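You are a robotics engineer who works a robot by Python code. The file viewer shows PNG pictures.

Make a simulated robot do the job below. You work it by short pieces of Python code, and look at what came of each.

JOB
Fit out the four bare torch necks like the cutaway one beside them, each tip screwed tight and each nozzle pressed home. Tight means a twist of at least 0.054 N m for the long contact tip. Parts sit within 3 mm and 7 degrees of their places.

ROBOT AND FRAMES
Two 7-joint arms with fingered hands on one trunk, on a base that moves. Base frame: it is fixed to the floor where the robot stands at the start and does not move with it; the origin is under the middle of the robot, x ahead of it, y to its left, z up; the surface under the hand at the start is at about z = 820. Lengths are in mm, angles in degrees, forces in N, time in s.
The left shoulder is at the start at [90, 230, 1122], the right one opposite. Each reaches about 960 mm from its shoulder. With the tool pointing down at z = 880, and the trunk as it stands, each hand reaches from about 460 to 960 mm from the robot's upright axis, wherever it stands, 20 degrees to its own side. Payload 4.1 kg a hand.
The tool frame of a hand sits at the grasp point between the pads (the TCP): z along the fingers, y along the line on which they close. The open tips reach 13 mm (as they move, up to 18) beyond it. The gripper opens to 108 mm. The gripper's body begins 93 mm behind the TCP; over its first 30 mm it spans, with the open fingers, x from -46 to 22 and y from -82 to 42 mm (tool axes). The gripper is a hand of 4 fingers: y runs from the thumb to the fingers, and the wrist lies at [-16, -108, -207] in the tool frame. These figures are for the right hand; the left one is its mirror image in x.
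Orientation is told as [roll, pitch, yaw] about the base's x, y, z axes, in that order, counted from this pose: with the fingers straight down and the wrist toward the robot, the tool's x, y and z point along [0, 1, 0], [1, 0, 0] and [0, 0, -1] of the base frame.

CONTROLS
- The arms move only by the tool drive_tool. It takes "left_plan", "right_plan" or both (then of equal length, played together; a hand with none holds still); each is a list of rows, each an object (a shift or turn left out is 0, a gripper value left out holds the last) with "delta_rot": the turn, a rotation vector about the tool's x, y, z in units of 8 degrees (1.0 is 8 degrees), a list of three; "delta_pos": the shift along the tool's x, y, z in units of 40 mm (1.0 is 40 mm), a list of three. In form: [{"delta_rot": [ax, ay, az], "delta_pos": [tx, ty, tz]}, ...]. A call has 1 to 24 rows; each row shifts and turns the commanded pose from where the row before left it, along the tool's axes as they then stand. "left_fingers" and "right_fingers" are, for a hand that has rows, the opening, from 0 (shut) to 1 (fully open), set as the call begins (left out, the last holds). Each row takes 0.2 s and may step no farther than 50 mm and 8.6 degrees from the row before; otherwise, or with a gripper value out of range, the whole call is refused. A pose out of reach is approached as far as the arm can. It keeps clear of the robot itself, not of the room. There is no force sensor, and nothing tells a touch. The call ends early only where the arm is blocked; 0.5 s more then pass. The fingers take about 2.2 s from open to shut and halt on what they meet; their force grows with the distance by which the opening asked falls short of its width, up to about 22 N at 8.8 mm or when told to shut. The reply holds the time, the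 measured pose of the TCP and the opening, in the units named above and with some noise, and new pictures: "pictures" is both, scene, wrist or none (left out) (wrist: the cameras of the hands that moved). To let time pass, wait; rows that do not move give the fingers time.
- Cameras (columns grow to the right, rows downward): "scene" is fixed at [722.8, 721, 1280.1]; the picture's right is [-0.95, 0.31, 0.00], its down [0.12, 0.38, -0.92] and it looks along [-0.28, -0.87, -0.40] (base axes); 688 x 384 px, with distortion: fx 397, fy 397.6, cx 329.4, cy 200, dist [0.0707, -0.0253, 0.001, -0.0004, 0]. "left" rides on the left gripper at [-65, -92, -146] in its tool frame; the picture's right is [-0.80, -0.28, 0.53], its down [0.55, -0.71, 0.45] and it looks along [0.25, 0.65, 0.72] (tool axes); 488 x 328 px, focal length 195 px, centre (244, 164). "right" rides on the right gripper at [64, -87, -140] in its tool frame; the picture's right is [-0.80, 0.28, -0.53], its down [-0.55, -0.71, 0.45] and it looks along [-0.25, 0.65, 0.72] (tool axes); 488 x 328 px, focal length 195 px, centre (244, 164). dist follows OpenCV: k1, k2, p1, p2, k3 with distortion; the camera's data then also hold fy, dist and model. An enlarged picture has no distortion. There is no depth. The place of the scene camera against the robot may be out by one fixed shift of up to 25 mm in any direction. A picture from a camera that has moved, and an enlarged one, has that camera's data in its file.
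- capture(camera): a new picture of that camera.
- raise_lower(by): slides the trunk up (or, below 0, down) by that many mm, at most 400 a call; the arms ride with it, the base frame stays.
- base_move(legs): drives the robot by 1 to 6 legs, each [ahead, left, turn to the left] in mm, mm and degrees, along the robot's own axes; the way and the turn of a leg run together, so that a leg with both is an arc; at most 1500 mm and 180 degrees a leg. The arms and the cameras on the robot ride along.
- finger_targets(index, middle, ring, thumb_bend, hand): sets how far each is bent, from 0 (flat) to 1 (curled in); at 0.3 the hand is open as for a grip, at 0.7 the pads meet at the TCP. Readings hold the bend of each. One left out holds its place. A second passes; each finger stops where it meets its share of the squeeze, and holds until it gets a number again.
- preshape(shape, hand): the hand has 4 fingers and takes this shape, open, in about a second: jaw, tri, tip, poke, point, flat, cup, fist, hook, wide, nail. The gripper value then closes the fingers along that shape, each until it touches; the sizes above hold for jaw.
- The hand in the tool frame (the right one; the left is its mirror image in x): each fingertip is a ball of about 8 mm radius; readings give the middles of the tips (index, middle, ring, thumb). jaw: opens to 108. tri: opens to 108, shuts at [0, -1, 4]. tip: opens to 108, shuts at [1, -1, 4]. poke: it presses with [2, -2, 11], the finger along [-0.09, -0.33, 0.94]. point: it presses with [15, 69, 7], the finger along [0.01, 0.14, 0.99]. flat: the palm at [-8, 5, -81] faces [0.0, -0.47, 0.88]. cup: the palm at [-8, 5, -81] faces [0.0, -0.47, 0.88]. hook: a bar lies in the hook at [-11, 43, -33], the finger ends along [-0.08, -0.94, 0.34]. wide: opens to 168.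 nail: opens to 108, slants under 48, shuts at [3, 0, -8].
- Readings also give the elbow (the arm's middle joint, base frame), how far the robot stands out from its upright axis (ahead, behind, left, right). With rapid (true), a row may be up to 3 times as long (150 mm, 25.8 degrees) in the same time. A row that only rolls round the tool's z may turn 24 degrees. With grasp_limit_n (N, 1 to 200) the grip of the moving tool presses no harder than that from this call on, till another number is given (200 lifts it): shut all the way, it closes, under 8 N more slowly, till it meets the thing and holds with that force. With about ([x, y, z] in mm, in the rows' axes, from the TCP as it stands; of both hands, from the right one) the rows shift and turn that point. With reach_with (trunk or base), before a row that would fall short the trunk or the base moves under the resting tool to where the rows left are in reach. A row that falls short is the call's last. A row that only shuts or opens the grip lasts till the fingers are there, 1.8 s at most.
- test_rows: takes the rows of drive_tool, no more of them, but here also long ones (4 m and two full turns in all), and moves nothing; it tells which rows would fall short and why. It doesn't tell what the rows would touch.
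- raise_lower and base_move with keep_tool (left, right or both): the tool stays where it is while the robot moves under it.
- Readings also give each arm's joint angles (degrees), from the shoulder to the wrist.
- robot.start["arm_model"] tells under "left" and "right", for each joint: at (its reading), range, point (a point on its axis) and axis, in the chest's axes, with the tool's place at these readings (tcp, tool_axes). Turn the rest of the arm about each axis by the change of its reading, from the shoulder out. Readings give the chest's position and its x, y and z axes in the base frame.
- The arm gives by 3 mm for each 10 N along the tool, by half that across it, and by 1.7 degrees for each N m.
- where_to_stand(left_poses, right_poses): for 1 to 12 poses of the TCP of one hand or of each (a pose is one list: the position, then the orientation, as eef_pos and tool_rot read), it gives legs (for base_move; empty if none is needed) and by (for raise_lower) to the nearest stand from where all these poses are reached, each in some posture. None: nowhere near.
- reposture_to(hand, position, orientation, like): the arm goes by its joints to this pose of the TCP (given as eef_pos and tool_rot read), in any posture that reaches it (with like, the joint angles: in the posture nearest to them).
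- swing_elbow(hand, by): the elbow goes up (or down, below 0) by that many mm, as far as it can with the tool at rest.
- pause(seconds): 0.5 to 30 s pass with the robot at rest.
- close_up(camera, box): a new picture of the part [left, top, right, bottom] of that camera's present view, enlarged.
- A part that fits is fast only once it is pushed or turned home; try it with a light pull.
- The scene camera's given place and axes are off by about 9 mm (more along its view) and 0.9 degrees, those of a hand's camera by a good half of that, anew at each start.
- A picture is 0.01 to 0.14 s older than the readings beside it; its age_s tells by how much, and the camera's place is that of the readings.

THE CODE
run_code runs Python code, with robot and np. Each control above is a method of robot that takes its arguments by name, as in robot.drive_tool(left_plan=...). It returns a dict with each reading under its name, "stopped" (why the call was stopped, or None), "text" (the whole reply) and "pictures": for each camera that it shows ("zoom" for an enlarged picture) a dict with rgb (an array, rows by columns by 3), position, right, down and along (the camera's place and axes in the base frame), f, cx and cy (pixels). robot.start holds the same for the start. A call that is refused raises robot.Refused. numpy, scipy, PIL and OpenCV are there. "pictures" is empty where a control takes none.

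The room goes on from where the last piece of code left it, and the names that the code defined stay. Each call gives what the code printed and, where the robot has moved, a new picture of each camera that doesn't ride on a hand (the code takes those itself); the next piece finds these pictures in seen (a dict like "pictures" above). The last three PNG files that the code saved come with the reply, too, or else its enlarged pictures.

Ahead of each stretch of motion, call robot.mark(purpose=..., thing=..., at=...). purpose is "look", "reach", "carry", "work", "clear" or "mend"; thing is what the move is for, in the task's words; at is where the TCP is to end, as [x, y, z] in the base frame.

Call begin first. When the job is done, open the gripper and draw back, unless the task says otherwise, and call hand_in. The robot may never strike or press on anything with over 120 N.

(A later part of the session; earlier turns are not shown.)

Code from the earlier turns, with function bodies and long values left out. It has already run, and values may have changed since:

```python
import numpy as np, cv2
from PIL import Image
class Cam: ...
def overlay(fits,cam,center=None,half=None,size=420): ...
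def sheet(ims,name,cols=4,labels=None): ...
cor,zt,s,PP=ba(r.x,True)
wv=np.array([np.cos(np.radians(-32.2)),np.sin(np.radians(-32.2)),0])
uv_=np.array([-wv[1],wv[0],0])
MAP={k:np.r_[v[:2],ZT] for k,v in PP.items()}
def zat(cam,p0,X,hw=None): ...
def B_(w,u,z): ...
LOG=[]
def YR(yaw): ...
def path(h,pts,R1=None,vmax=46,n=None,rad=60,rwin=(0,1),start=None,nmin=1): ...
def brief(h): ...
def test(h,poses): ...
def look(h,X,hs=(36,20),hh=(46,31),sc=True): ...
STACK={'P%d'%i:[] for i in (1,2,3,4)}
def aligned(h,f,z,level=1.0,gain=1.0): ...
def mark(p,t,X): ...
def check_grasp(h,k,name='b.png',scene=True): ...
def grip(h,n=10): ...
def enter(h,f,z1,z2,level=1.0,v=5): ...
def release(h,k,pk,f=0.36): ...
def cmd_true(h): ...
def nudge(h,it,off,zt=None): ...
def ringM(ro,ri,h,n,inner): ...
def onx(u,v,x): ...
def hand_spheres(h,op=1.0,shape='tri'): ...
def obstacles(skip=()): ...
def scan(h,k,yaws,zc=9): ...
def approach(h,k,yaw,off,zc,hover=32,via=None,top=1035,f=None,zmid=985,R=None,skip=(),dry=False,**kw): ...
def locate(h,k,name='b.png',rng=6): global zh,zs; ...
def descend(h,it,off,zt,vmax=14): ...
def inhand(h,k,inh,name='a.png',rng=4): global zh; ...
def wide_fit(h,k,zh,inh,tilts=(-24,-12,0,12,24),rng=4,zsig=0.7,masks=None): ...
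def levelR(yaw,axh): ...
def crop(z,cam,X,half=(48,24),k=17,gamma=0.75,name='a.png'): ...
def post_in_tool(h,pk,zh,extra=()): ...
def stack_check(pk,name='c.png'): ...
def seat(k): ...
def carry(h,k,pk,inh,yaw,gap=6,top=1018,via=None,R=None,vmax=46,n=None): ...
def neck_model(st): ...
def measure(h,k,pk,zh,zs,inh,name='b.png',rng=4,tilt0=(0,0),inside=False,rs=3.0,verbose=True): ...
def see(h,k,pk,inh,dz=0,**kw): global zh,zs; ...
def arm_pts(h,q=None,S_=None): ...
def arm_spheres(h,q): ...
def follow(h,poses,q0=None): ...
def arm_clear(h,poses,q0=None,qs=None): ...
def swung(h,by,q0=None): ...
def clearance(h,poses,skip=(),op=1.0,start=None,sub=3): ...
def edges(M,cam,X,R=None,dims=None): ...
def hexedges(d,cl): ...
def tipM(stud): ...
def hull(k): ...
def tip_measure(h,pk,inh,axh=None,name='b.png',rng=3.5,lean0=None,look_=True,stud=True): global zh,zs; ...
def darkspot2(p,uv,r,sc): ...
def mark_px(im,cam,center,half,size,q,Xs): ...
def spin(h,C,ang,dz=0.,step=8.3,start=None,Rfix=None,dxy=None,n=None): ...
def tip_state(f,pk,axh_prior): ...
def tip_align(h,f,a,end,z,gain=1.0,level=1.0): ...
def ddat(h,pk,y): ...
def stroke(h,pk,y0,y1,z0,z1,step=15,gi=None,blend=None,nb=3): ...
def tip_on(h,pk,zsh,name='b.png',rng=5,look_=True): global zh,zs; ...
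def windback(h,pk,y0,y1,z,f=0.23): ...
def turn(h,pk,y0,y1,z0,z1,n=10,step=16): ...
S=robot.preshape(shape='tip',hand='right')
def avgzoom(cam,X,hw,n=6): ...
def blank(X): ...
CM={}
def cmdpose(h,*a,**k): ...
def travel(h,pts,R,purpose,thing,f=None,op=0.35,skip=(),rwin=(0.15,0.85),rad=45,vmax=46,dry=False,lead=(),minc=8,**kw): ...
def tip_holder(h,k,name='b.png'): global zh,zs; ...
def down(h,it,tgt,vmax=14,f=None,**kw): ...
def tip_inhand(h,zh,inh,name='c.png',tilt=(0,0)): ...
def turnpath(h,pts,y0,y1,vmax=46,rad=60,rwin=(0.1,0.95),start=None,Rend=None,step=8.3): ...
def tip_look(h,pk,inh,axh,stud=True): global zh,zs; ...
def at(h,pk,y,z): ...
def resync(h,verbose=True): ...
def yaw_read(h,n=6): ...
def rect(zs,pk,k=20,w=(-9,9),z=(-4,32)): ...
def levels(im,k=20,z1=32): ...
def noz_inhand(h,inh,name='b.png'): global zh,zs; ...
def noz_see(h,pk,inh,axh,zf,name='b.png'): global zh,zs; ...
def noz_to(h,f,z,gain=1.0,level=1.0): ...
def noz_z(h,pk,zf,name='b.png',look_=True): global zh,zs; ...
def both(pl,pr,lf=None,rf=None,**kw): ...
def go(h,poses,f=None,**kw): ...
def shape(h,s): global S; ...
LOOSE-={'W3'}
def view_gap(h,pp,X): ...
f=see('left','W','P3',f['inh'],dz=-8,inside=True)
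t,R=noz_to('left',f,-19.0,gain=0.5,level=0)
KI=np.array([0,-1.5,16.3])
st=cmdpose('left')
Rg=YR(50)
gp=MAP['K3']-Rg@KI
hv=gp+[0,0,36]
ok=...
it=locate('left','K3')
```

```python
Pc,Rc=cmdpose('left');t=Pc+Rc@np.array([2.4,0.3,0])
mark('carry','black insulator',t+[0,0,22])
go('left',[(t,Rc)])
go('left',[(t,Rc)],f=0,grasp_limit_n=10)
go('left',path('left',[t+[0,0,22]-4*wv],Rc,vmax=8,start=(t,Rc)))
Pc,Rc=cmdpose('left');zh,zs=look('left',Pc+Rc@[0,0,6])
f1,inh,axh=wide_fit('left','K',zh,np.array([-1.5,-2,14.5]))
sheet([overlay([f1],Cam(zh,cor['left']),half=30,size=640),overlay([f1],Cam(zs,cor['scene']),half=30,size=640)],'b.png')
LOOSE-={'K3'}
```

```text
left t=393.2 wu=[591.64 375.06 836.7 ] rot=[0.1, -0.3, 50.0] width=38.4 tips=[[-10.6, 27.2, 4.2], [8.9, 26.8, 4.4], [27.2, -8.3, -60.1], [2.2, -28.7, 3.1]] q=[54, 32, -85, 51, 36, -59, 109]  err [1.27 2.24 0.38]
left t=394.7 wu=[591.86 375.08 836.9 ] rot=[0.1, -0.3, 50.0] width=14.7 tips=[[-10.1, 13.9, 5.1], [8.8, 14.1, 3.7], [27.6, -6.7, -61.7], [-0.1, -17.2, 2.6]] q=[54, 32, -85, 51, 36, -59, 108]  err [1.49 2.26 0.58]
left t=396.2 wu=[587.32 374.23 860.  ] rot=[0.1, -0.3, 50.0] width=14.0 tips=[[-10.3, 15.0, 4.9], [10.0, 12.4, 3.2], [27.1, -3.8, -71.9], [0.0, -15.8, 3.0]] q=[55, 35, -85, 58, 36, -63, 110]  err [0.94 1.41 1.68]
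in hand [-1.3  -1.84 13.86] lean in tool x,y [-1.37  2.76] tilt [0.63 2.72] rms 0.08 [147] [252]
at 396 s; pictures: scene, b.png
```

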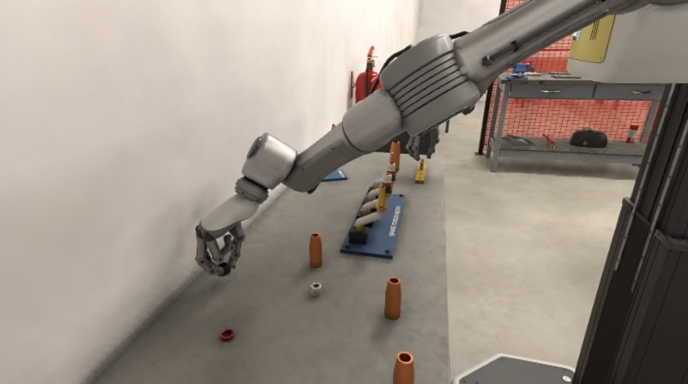

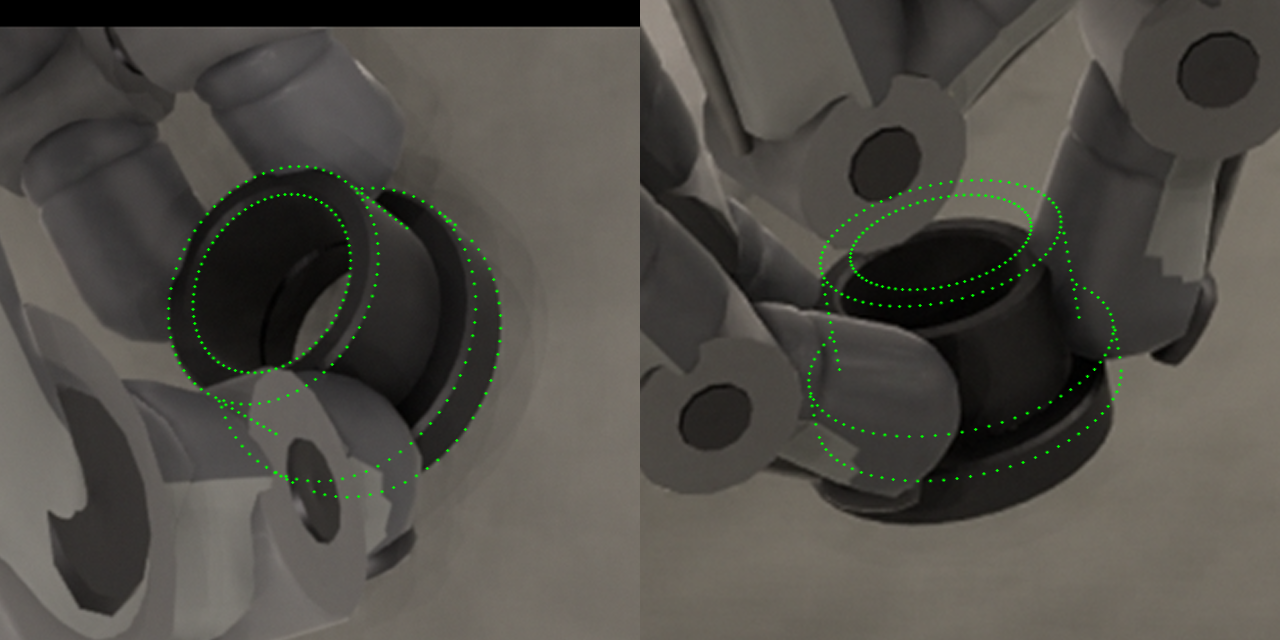

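```python
st=cmdpose('left');Rg=levelR(0,axh);hv=MAP['P4']+[0,0,7]-Rg@(inh+[1,1.4,2.6])
ok=travel('left',[st[0]+[0,0,120]-25*wv,B_(420,235,1018),hv+[0,0,18],hv],Rg,'carry','black insulator onto the fourth neck',op=0.2,rad=60,vmax=40,minc=5)
if ok: f=see('left','K','P4',inh,dz=6,rng=5,rs=4)
```

```text
rows 15 clear [('P4', (11.4, 34)), ('wall', (27.4, 7)), ('P4n', (63.1, 34)), ('P3', (66.8, 0))] every row is in reach
left t=399.7 wu=[302.95 156.03 998.1 ] rot=[-1.2, -2.6, 0.1] width=13.9 tips=[[-10.0, 13.7, 4.9], [10.0, 12.4, 3.2], [27.1, -3.8, -71.9], [0.0, -15.8, 3.0]] q=[53, 51, -94, 135, 8, -87, 107]  err [-1.44  0.06  2.84]
 part-post (w,u,z) [-1.3  -1.26 10.96] lean [-0.02  0.94] hand [-0.09  0.93] scene [0.04 0.92] rms 0.07 0.14 [150] [102] 
 in hand [-1.57 -1.92 14.02] gap 0.03 single [-1.21 -1.31 11.08] neck [ 0.17 -0.72  1.21] 0.1 [194]
at 400 s; pictures: scene, b.png
```

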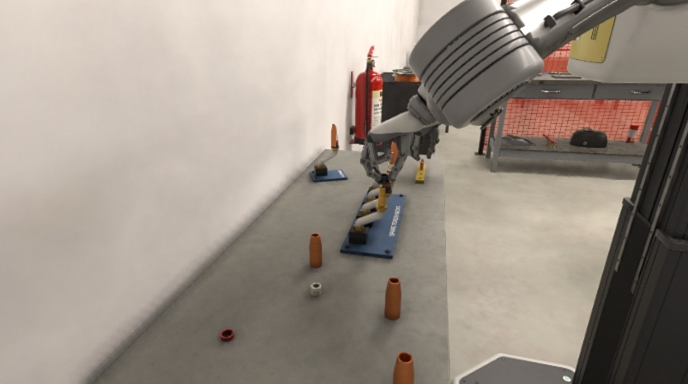

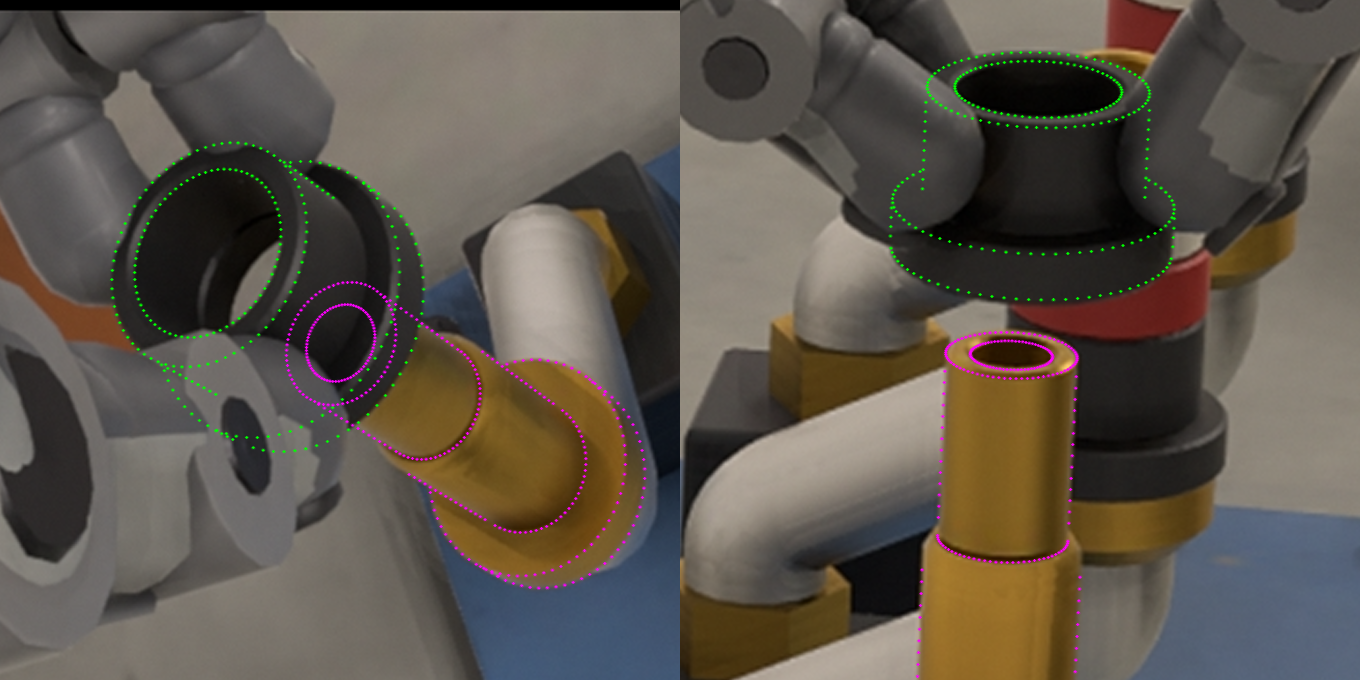

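```python
t,R=noz_to('left',f,-15,gain=0.9,level=0.8);st=cmdpose('left')
mark('carry','black insulator onto the fourth neck',t)
go('left',path('left',[np.r_[t[:2],st[0][2]-5],t],R,vmax=7,rad=3,start=st))
f=see('left','K','P4',f['inh'],dz=-8,inside=True)
```

```text
left t=401.6 wu=[304.59 157.18 970.8 ] rot=[-0.5, -2.9, -0.1] width=13.5 tips=[[-10.0, 13.7, 4.9], [9.1, 12.3, 4.4], [27.1, -3.8, -71.9], [0.0, -15.8, 3.0]] q=[50, 49, -95, 131, 5, -85, 107]  err [-0.97  0.26  1.47]
 part-post (w,u,z) [ -0.34  -1.12 -17.54] lean [0.39 1.81] hand [0.7  1.85] scene [ 0.29 -0.06] rms 0.07 0.13 [154] [94] 
 in hand [-1.97 -2.17 14.04] gap 0.06 single [ -0.44  -1.21 -17.36] neck [ 0.3  -1.06  2.06] 0.07 [164]
at 402 s; pictures: scene, b.png
```

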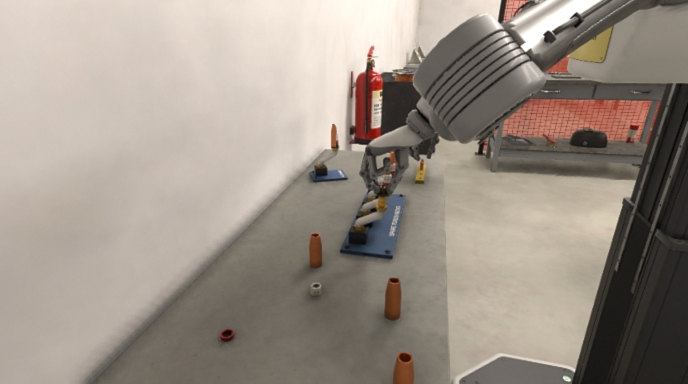

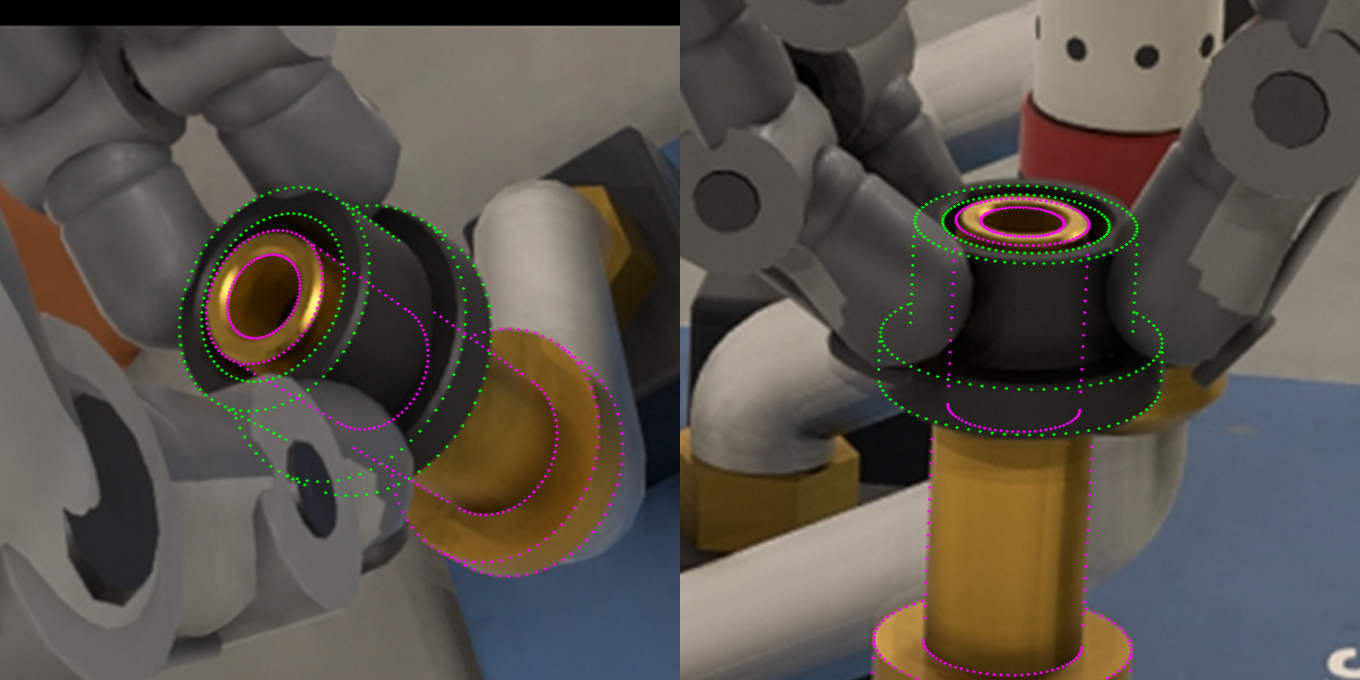

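```python
t,R=noz_to('left',f,-43.5,gain=0.9,level=0.4);st=cmdpose('left');p1=np.r_[t[:2],st[0][2]-0.8]
go('left',[(p1,R)]+path('left',[t],R,vmax=6,start=(p1,R)))
f=see('left','K','P4',f['inh'],dz=-24,inside=True)
```

```text
left t=403.7 wu=[306.15 157.34 944.7 ] rot=[0.2, -3.0, -0.1] width=13.1 tips=[[-9.5, 13.7, 4.8], [10.3, 11.4, 4.0], [27.1, -3.8, -71.9], [0.0, -15.8, 3.0]] q=[49, 48, -96, 127, 3, -83, 107]  err [ 0.31 -0.41  1.3 ]
 part-post (w,u,z) [  0.23  -0.09 -43.92] lean [-0.16  1.61] hand [0.19 1.65] scene [ 0.06 -3.23] rms 0.08 0.16 [83] [45] 
 in hand [-2.17 -2.49 14.23] gap 0.07 single [  0.32  -0.13 -43.84] neck [ 0.74 -1.03  1.95] 0.08 [215]
at 404 s; pictures: scene, b.png
```

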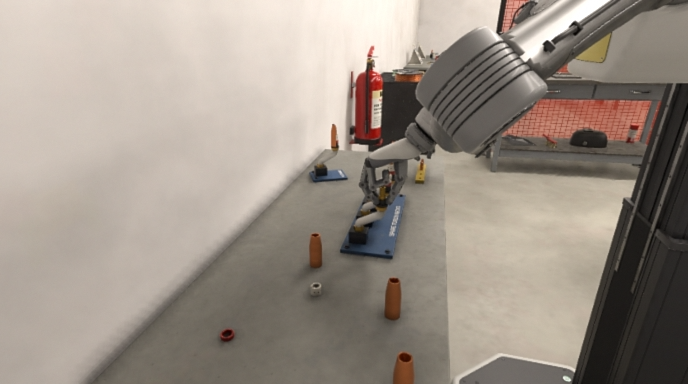

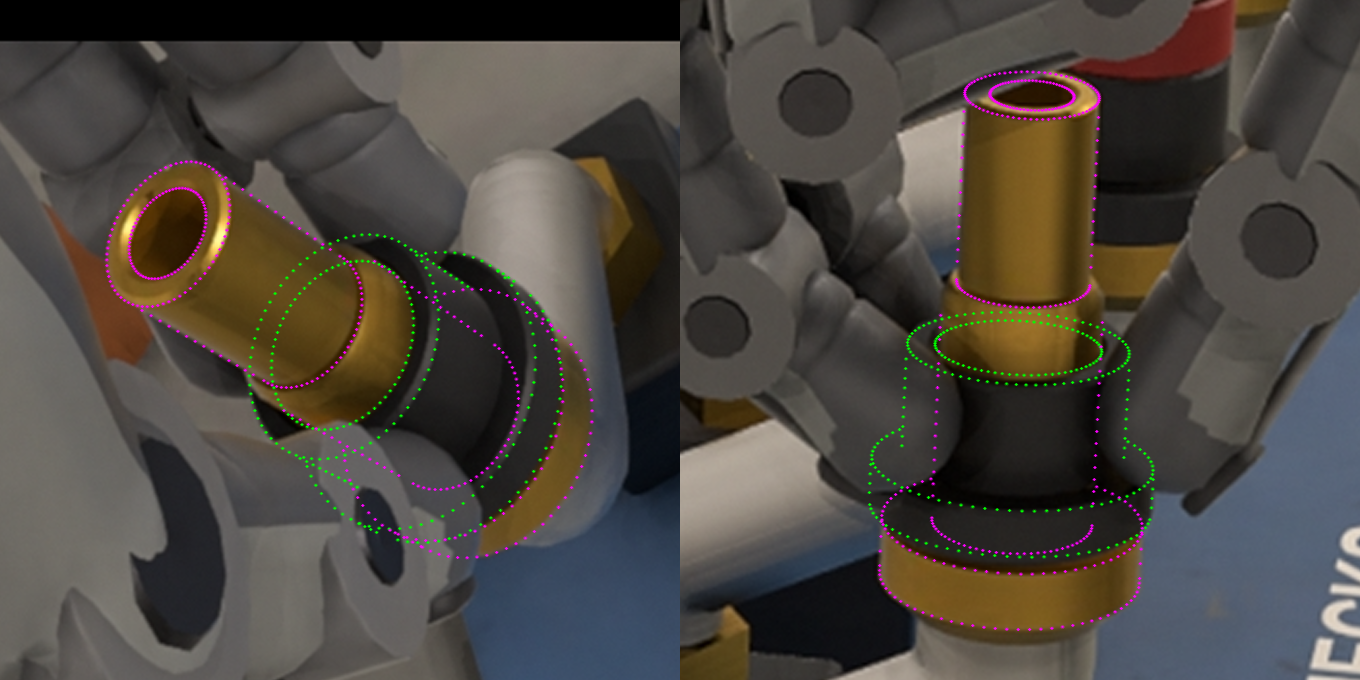

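```python
st=cmdpose('left');go('left',[(st[0]+[0,0,-1.2],st[1])])
RIl=np.array([0.0,-1.0,12.4]);st=cmdpose('left')
for y in (-20,0,20,40):
    Rg=YR(y);gp=MAP['R2']-Rg@RIl;hv=gp+[0,0,32]
    pp=[st]+path('left',[st[0]+[0,0,72],B_(440,380,990),hv+[0,0,55],hv],Rg,rad=35,rwin=(0.1,0.85),start=st)+path('left',[gp],Rg,start=(hv,Rg))
    print(y,len(pp),test('left',pp)[:22],clearance('left',pp,op=0.34,start=st,skip=('R2','P4'))[:4])
```

```text
left t=404.4 wu=[304.99 157.67 944.2 ] rot=[0.2, -3.0, 0.0] width=13.1 tips=[[-9.5, 13.7, 4.8], [10.3, 11.4, 4.0], [27.1, -3.8, -71.9], [0.0, -15.8, 3.0]] q=[49, 48, -96, 127, 3, -83, 107]  err [-0.84 -0.08  2.  ]
-20 17 every row is in reach
 [('P4n', (11.4, 34)), ('P3', (66.5, 0)), ('P3n', (69.2, 0)), ('wall', (86.2, 19))]
0 17 every row is in reach
 [('P4n', (11.4, 34)), ('P3', (66.5, 0)), ('P3n', (69.2, 0)), ('wall', (86.6, 19))]
20 17 every row is in reach
 [('P4n', (11.4, 34)), ('P3', (66.5, 0)), ('P3n', (69.2, 0)), ('wall', (93.0, 19))]
40 17 every row is in reach
 [('P4n', (11.4, 34)), ('P3', (66.5, 0)), ('P3n', (69.2, 0)), ('N2', (95.0, 0))]
at 404 s; pictures: scene
```

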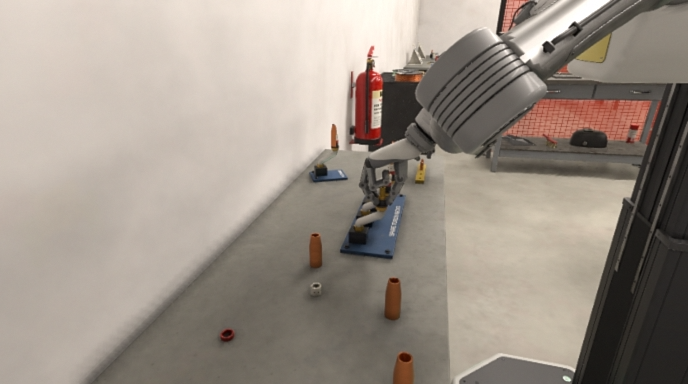

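```python
Rg=YR(10);gp=MAP['R2']-Rg@RIl;hv=gp+[0,0,32]
STACK['P4'].append('K') if 'K' not in STACK['P4'] else None
ok=travel('left',[st[0]+[0,0,72],B_(440,380,990),hv+[0,0,55],hv],Rg,'reach','last red ring',f=0.33,op=0.34,skip=('P4',),lead=[st],rad=35,rwin=(0.1,0.85))
if ok:
    it=locate('left','R2');print(it)
```

```text
rows 16 clear [('P4n', (11.4, 34)), ('R2', (25.3, 34)), ('P3', (66.5, 0)), ('P3n', (69.2, 0))] every row is in reach
left t=409.1 wu=[507.71 514.71 867.2 ] rot=[-0.1, 0.1, 10.2] width=35.2 tips=[[-8.6, 26.2, 4.8], [9.7, 26.5, 3.3], [26.8, -8.2, -60.2], [2.0, -26.7, 3.0]] q=[47, 62, -89, 75, 27, -25, 84]  err [-0.16 -0.98  1.49]
part in tool [ 0.12 -2.24 43.53] on plane [ 0.34 -1.95 44.13] rms 0.07 [204] vs map [ 0.59 -2.38  0.6 ]
[ 0.21 -2.13 43.77]
at 409 s; pictures: scene, b.png
```

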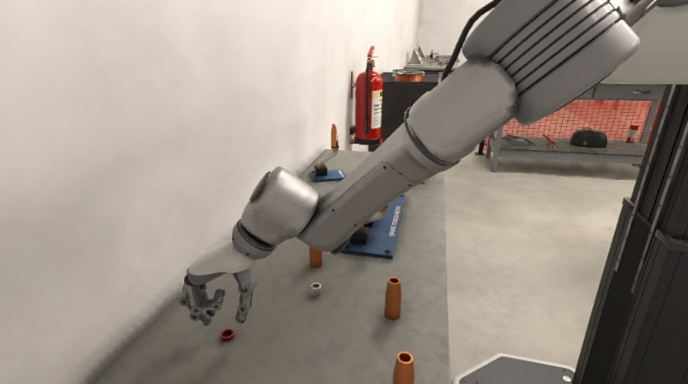

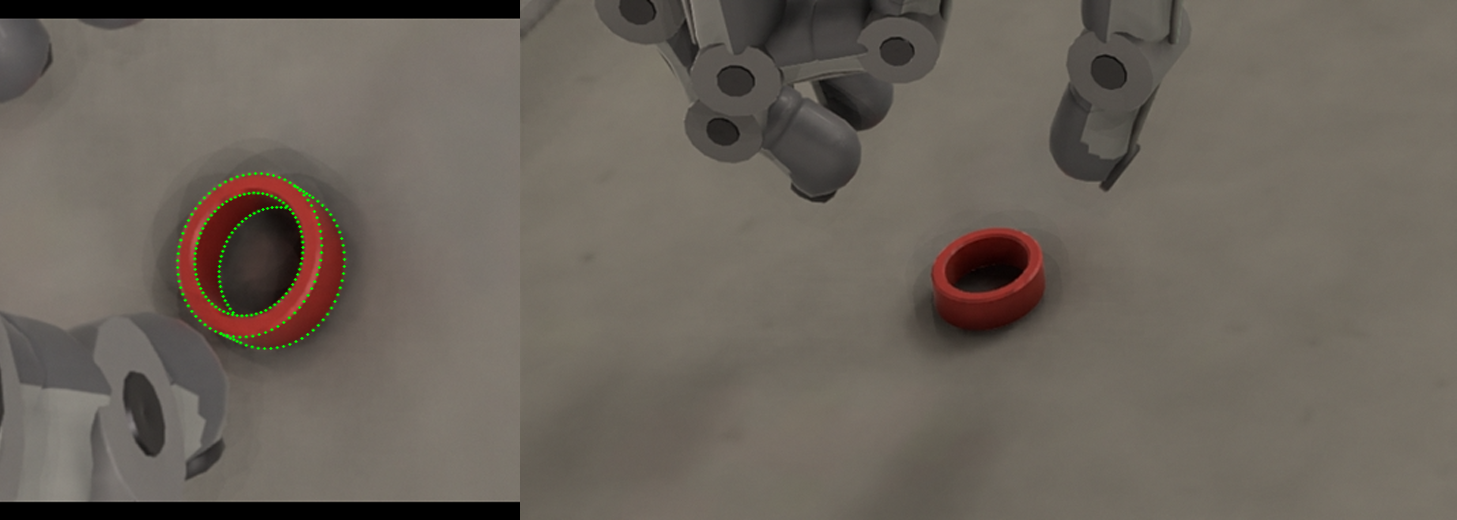

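```python
mark('reach','last red ring',MAP['R2']+[0,0,12])
down('left',(0.3,-2.0,44.4),np.array([-0.6,-1.2,12.4]),vmax=10,f=0.27)
it=locate('left','R2');print(it)
z=zat('scene',zs,MAP['R2']) if False else None
zh2,zs2=look('left',MAP['R2']+[0,0,6],hs=(36,20))
Image.fromarray(overlay([blank(MAP['R2'])],Cam(zs2,cor['scene']),center=MAP['R2']+[0,0,6],half=36,size=900)[200:750]).save('a.png')
```

```text
left t=410.6 wu=[506.67 516.18 834.2 ] rot=[-0.1, 0.0, 10.1] width=29.9 tips=[[-8.9, 21.4, 4.0], [10.1, 23.5, 4.9], [26.6, -7.1, -59.3], [0.8, -23.2, 3.2]] q=[45, 58, -89, 68, 24, -22, 86]  err [-0.26 -0.26  0.49]
part in tool [-1.45 -1.41 11.35] on plane [-0.69 -0.39 13.12] rms 0.06 [208] vs map [-0.07 -1.12  1.76]
[-1.15 -1.   12.06]
at 411 s; pictures: scene, b.png, a.png
```

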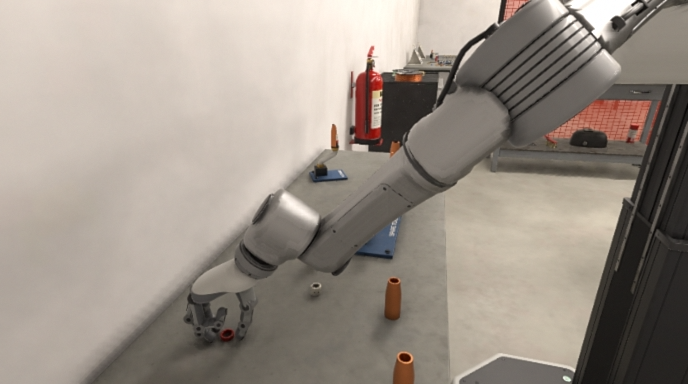

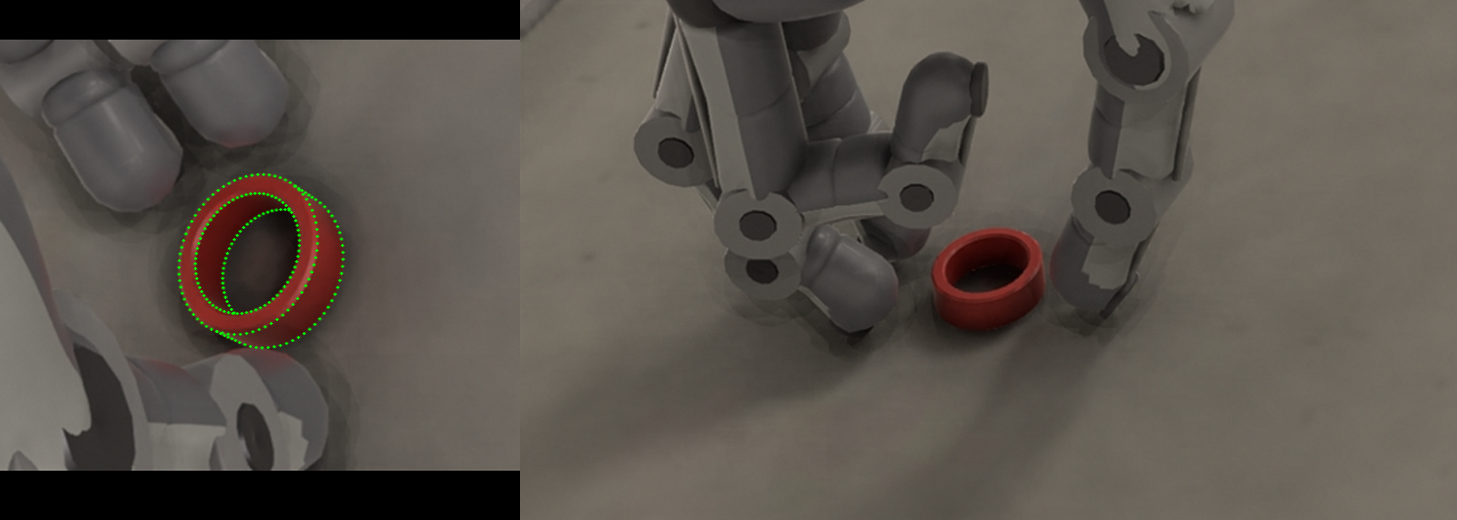

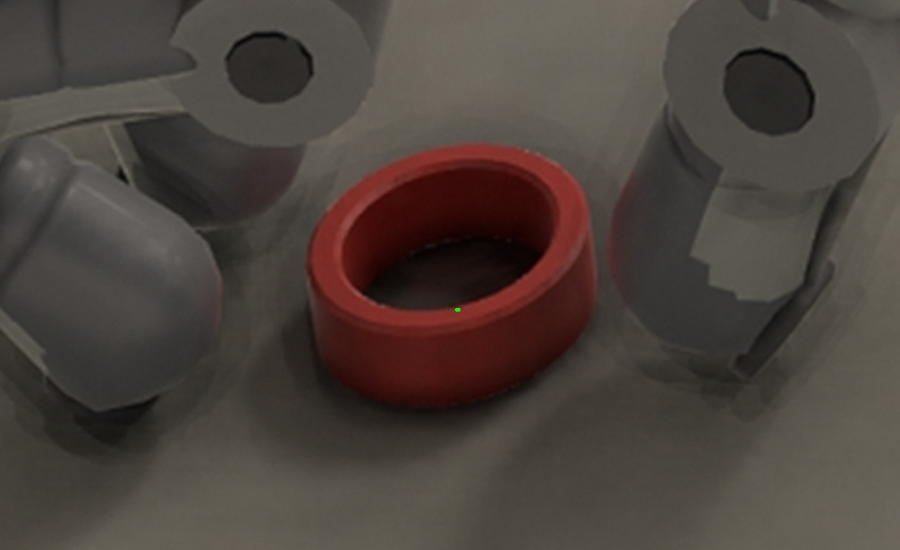

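```python
Pc,Rc=cmdpose('left');t=Pc+[0,0,-0.6]
mark('carry','last red ring',t+[0,0,20])
go('left',[(t,Rc),(t,Rc)],f=0.150,grasp_limit_n=1.5)
go('left',path('left',[t+[0,0,20]],Rc,vmax=7,start=(t,Rc)))
Pc,Rc=cmdpose('left');zh,zs=look('left',Pc+Rc@[0,0,10])
f1,inh,axh=wide_fit('left','R',zh,np.array([-1.4,-1.4,11.5]));print(inh,np.degrees(axh[:2]))
sheet([overlay([f1],Cam(zh,cor['left']),half=30,size=640),overlay([f1],Cam(zs,cor['scene']),half=30,size=640)],'b.png')
```

```text
left t=412.1 wu=[506.18 515.64 833.3 ] rot=[-0.2, 0.0, 10.1] width=16.7 tips=[[-10.8, 15.1, 4.8], [9.8, 15.0, 4.0], [26.4, -8.1, -62.2], [0.2, -18.3, 2.4]] q=[45, 58, -89, 68, 24, -22, 86]  err [-0.75 -0.8   0.19]
left t=413.4 wu=[506.91 517.87 855.4 ] rot=[0.0, -0.1, 10.2] width=16.1 tips=[[-10.1, 15.8, 5.3], [9.6, 16.1, 3.9], [27.2, -8.1, -60.8], [-0.2, -16.4, 2.8]] q=[46, 61, -89, 72, 25, -23, 86]  err [-0.02  1.43  2.29]
in hand [-1.61 -5.65 13.63] lean in tool x,y [-30.24  -1.69] tilt [ 27.31 -13.07] rms 0.08 [56] [222]
[-1.61 -5.65 13.63] [-28.85  -1.69]
at 413 s; pictures: scene, b.png
```

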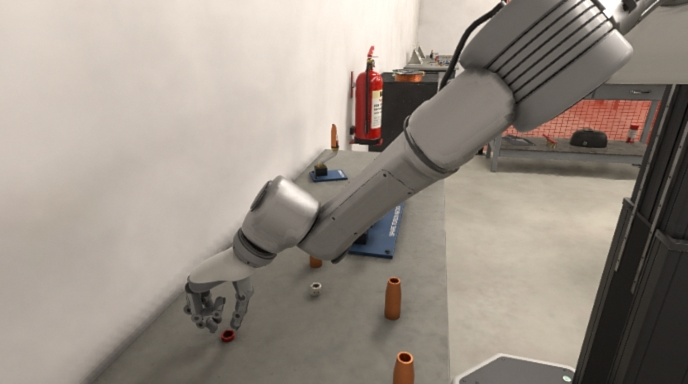

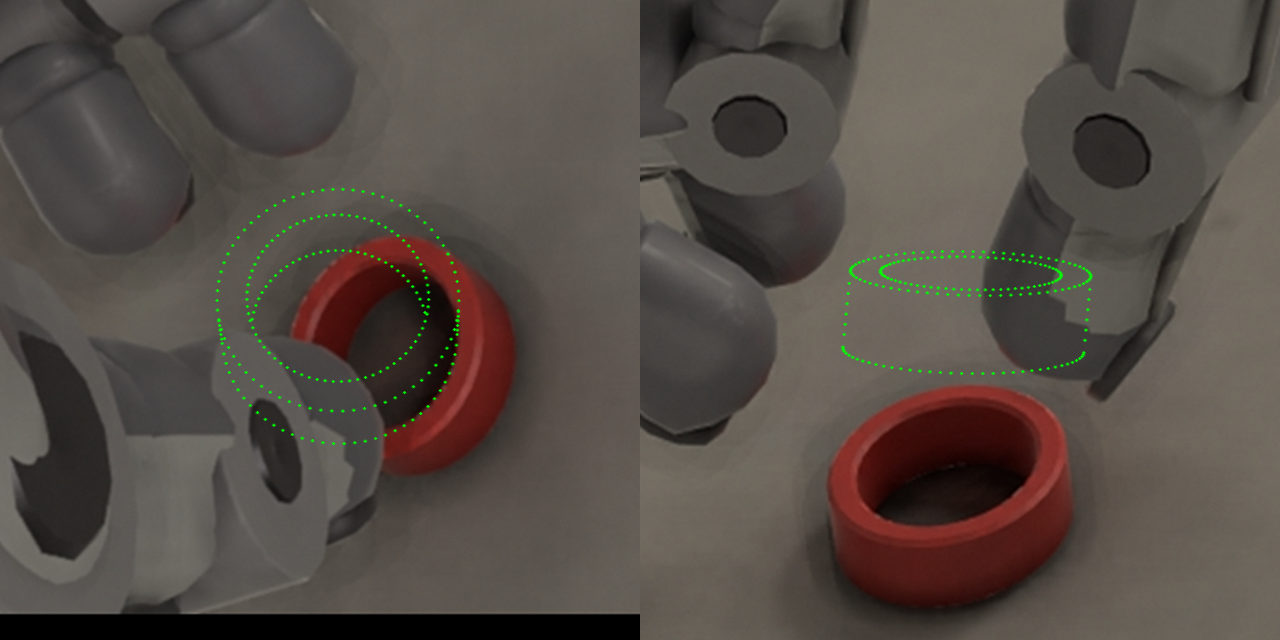

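```python
it=locate('left','R2',name='a.png');print(it)
mark('mend','last red ring: grip again',MAP['R2']+[0,0,11])
Pc,Rc=cmdpose('left');d=Rc@(np.r_[it[:2],0]-np.array([-1.0,-0.8,0]))*0.7
tg=np.r_[Pc[:2]+d[:2],t[2]-1.3]
go('left',path('left',[tg],Rc,vmax=8,start=(Pc,Rc)),f=0.24)
it=locate('left','R2');print(it)
```

```text
part in tool [-0.82 -3.37 31.75] on plane [-0.5  -2.96 32.56] rms 0.06 [146] vs map [-1.29 -0.3   0.82]
[-0.69 -3.21 32.07]
left t=414.7 wu=[506.45 517.47 833.3 ] rot=[-0.2, 0.0, 10.1] width=25.0 tips=[[-10.4, 21.3, 4.9], [9.9, 21.0, 4.4], [27.2, -8.1, -60.8], [0.9, -21.5, 2.6]] q=[44, 58, -88, 68, 24, -22, 86]  err [1.22 1.1  1.49]
part in tool [-1.2  -2.03 10.21] on plane [ 0.01 -0.43 12.96] rms 0.06 [194] vs map [-1.78 -1.59  2.75]
[-0.72 -1.39 11.31]
at 415 s; pictures: scene, a.png, b.png
```

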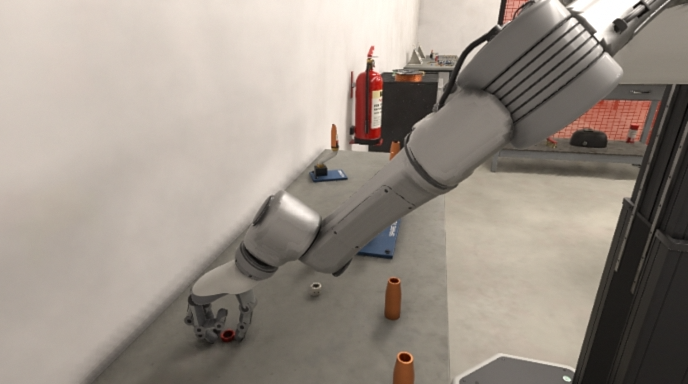

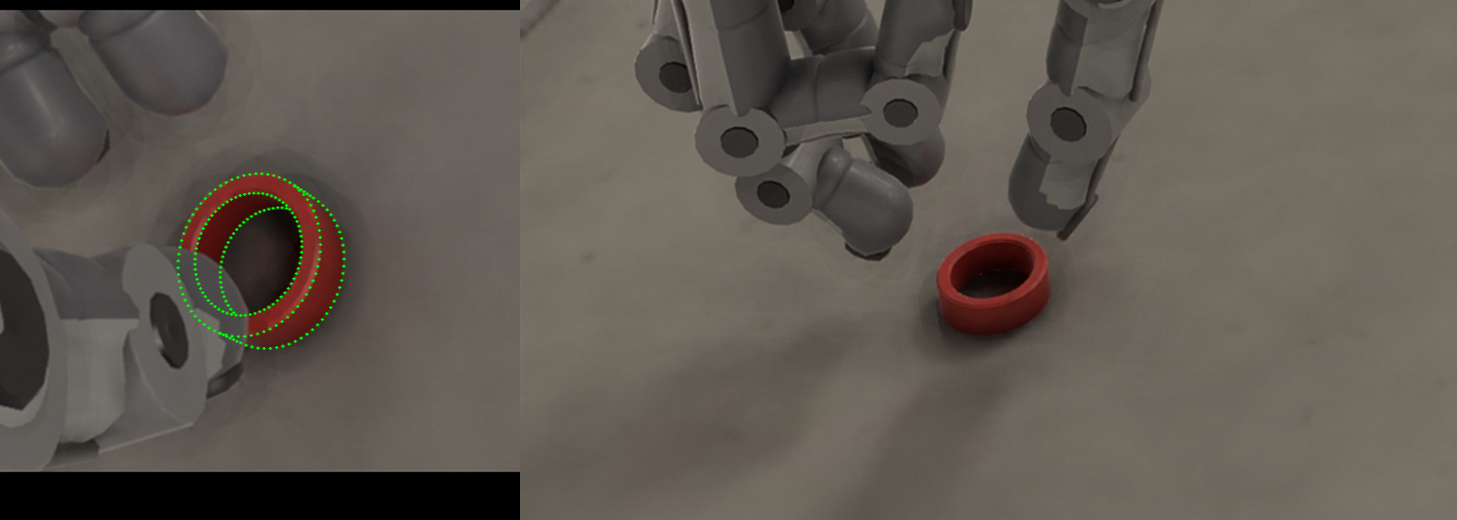

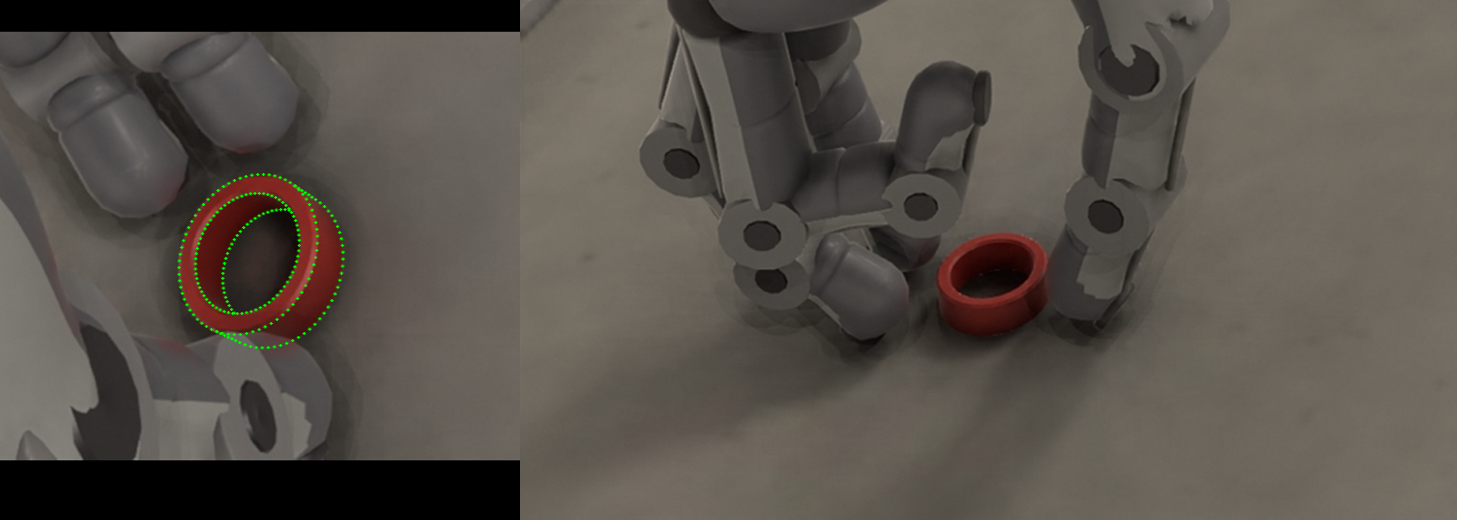

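```python
Pc,Rc=cmdpose('left')
mark('carry','last red ring',Pc+[0,0,20])
go('left',[(Pc,Rc)],f=0.141,grasp_limit_n=2)
go('left',path('left',[Pc+[0,0,18]],Rc,vmax=7,start=(Pc,Rc)),grasp_limit_n=1.5)
Pc,Rc=cmdpose('left');zh,zs=look('left',Pc+Rc@[0,0,10])
f1,inh,axh=wide_fit('left','R',zh,np.array([-1.2,-1.6,10.8]));print(inh,np.degrees(axh[:2]))
sheet([overlay([f1],Cam(zh,cor['left']),half=30,size=640),overlay([f1],Cam(zs,cor['scene']),half=30,size=640)],'b.png')
```

```text
left t=415.6 wu=[506.32 517.86 832.9 ] rot=[-0.2, 0.0, 10.1] width=18.8 tips=[[-10.0, 16.4, 3.9], [10.4, 16.2, 3.8], [26.8, -8.3, -63.3], [-0.5, -16.8, 3.2]] q=[44, 58, -88, 68, 24, -22, 86]  err [1.09 1.5  1.09]
left t=417.0 wu=[504.44 515.96 851.9 ] rot=[0.1, -0.1, 10.2] width=17.6 tips=[[-9.0, 15.5, 5.5], [10.4, 16.2, 3.8], [27.8, -7.6, -64.3], [-0.5, -16.8, 3.2]] q=[45, 60, -88, 72, 25, -24, 85]  err [-0.79 -0.4   2.09]
in hand [-0.77 -1.4  10.93] lean in tool x,y [-0.89  0.9 ] tilt [1.08 0.43] rms 0.07 [140] [222]
[-0.77 -1.4  10.93] [-0.89  0.9 ]
at 417 s; pictures: scene, b.png
```

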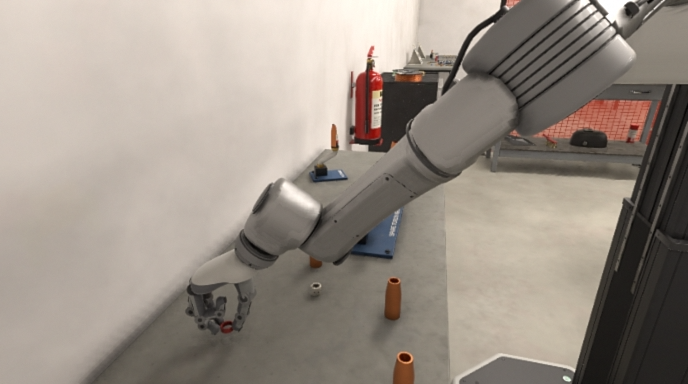

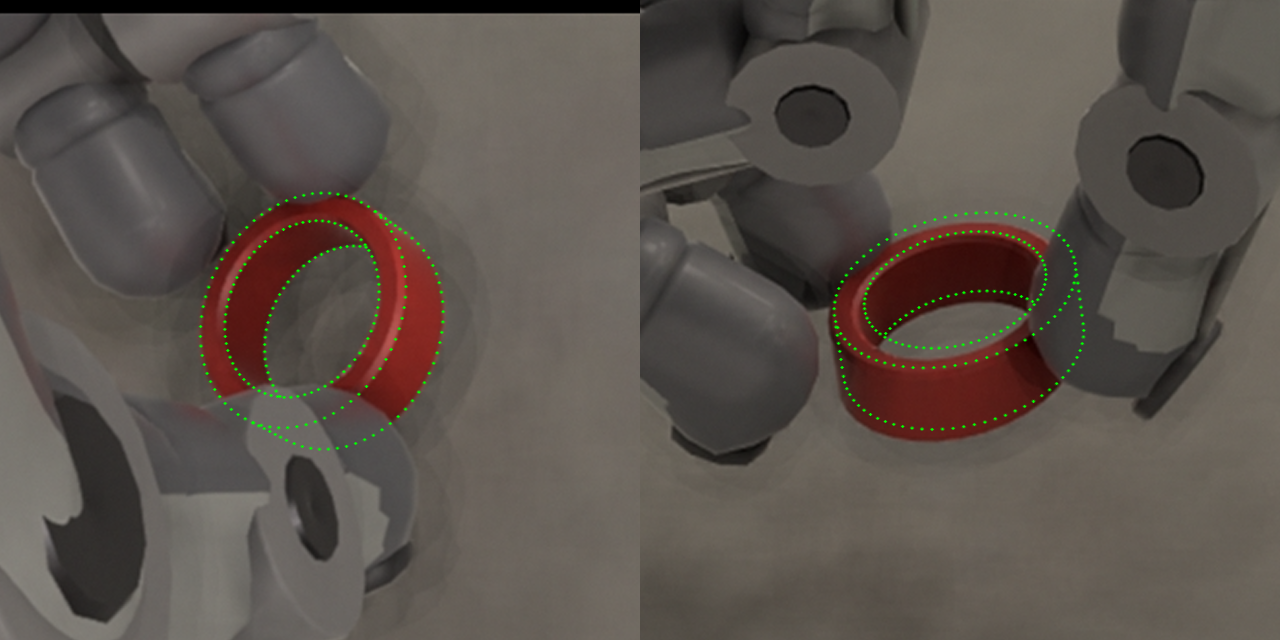

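```python
ims=[]
for i in range(3):
    zh,zs=look('left',Pc+Rc@[0,0,10])
    f1,inh,axh=wide_fit('left','R',zh,inh,tilts=(0,))
    ims.append(overlay([f1],Cam(zh,cor['left']),half=22,size=480))
ims.append(overlay([blank(f1['X'])],Cam(zs,cor['scene']),half=22,size=480))
sheet(ims,'b.png',cols=4)
```

```text
in hand [-0.76 -1.38 10.96] lean in tool x,y [-0.89  0.84] tilt [1.06 0.37] rms 0.07 [141] [222]
in hand [-0.75 -1.37 10.98] lean in tool x,y [-0.92  0.88] tilt [1.1 0.4] rms 0.07 [142] [222]
in hand [-0.76 -1.38 10.96] lean in tool x,y [-0.92  0.87] tilt [1.09 0.39] rms 0.07 [141] [222]
at 417 s; pictures: b.png
```

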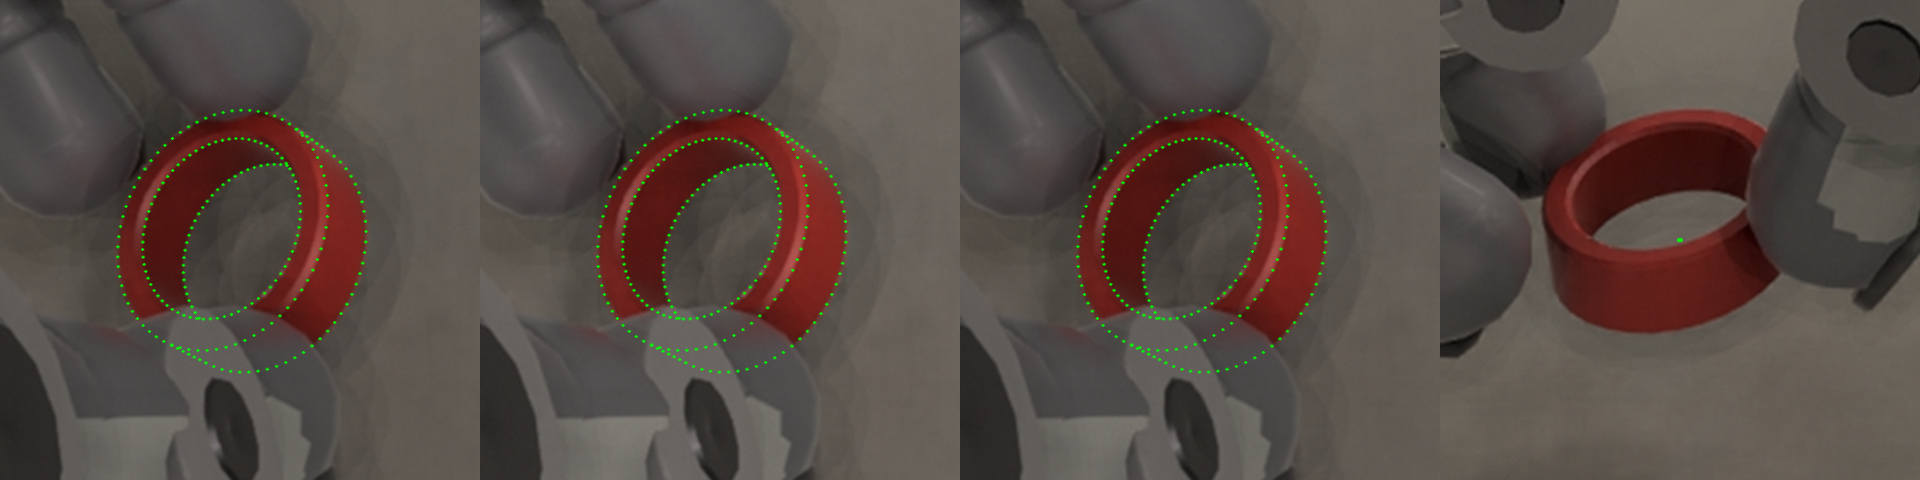

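```python
def wait(sec):
    global S
    keep={o:cmdpose(o) for o in ('left','right')}
    S=robot.pause(seconds=sec);LOG.append(({},{},{k:v for k,v in S.items() if k!='pictures'}))
    for o in keep: CM[o]=(len(LOG),keep[o])
wait(2);print(brief('left'))
zh,zs=look('left',Pc+Rc@[0,0,10])
f1,inh,axh=wide_fit('left','R',zh,inh)
sheet([overlay([f1],Cam(zh,cor['left']),half=22,size=560),overlay([blank(f1['X'])],Cam(zs,cor['scene']),half=22,size=560)],'b.png')
```

```text
left t=419.0 wu=[504.44 515.96 851.8 ] rot=[-0.1, -0.1, 10.1] width=17.6 tips=[[-9.0, 15.5, 5.5], [10.4, 16.2, 3.8], [27.8, -7.6, -64.3], [-0.5, -16.8, 3.2]] q=[45, 60, -88, 72, 25, -24, 85] 
in hand [-0.69 -1.27 11.13] lean in tool x,y [-0.91  0.74] tilt [1.02 0.31] rms 0.06 [140] [222]
at 419 s; pictures: scene, b.png
```

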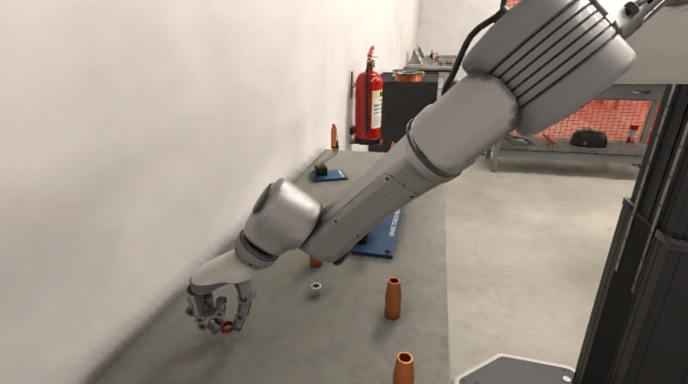

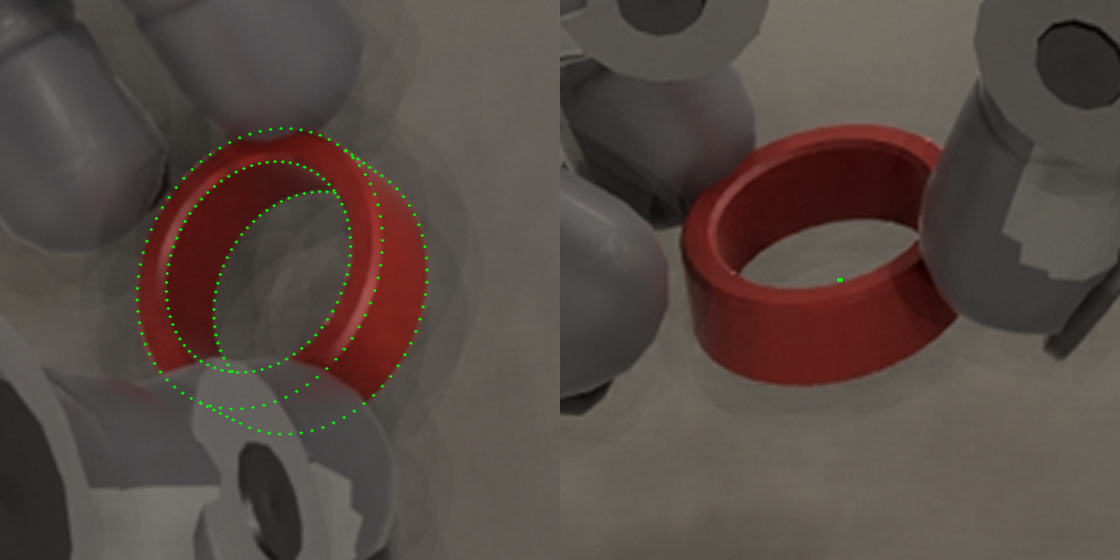

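```python
LOOSE-={'R2'}
st=cmdpose('left');Rg=levelR(5,axh);hv=MAP['P4']+[0,0,5]-Rg@(inh+[0.7,1.0,1.6])+1.0*wv+0.5*uv_
ok=travel('left',[st[0]+[0,0,50]-8*wv-12*uv_,B_(385,290,1003),hv+[0,0,14],hv],Rg,'carry','red ring onto the fourth neck',op=0.2,rad=70,vmax=26,minc=4)
if ok: f=see('left','R','P4',inh,dz=4,rng=4,rs=4)
```

```text
rows 21 clear [('P4', (6.2, 34)), ('P4n', (57.9, 34)), ('P3', (67.3, 0)), ('N2', (86.4, 0))] every row is in reach
left t=423.7 wu=[305.08 155.84 989.9 ] rot=[-0.8, -0.8, 5.2] width=17.6 tips=[[-9.0, 15.5, 5.5], [10.4, 16.2, 3.8], [27.8, -7.6, -64.3], [-0.5, -16.8, 3.2]] q=[52, 49, -91, 134, 12, -90, 109]  err [-0.76 -0.13  0.35]
 part-post (w,u,z) [ 0.99 -0.72  6.92] lean [ 0.57 -0.12] hand [ 0.37 -0.14] scene [ 1.44 -0.65] rms 0.08 0.13 [139] [93] 
 in hand [-0.62 -1.28 11.32] gap 0.2 single [ 1.32 -0.7   6.93] neck [ 1.6  -0.81  0.13] 0.13 [218]
at 424 s; pictures: scene, b.png
```

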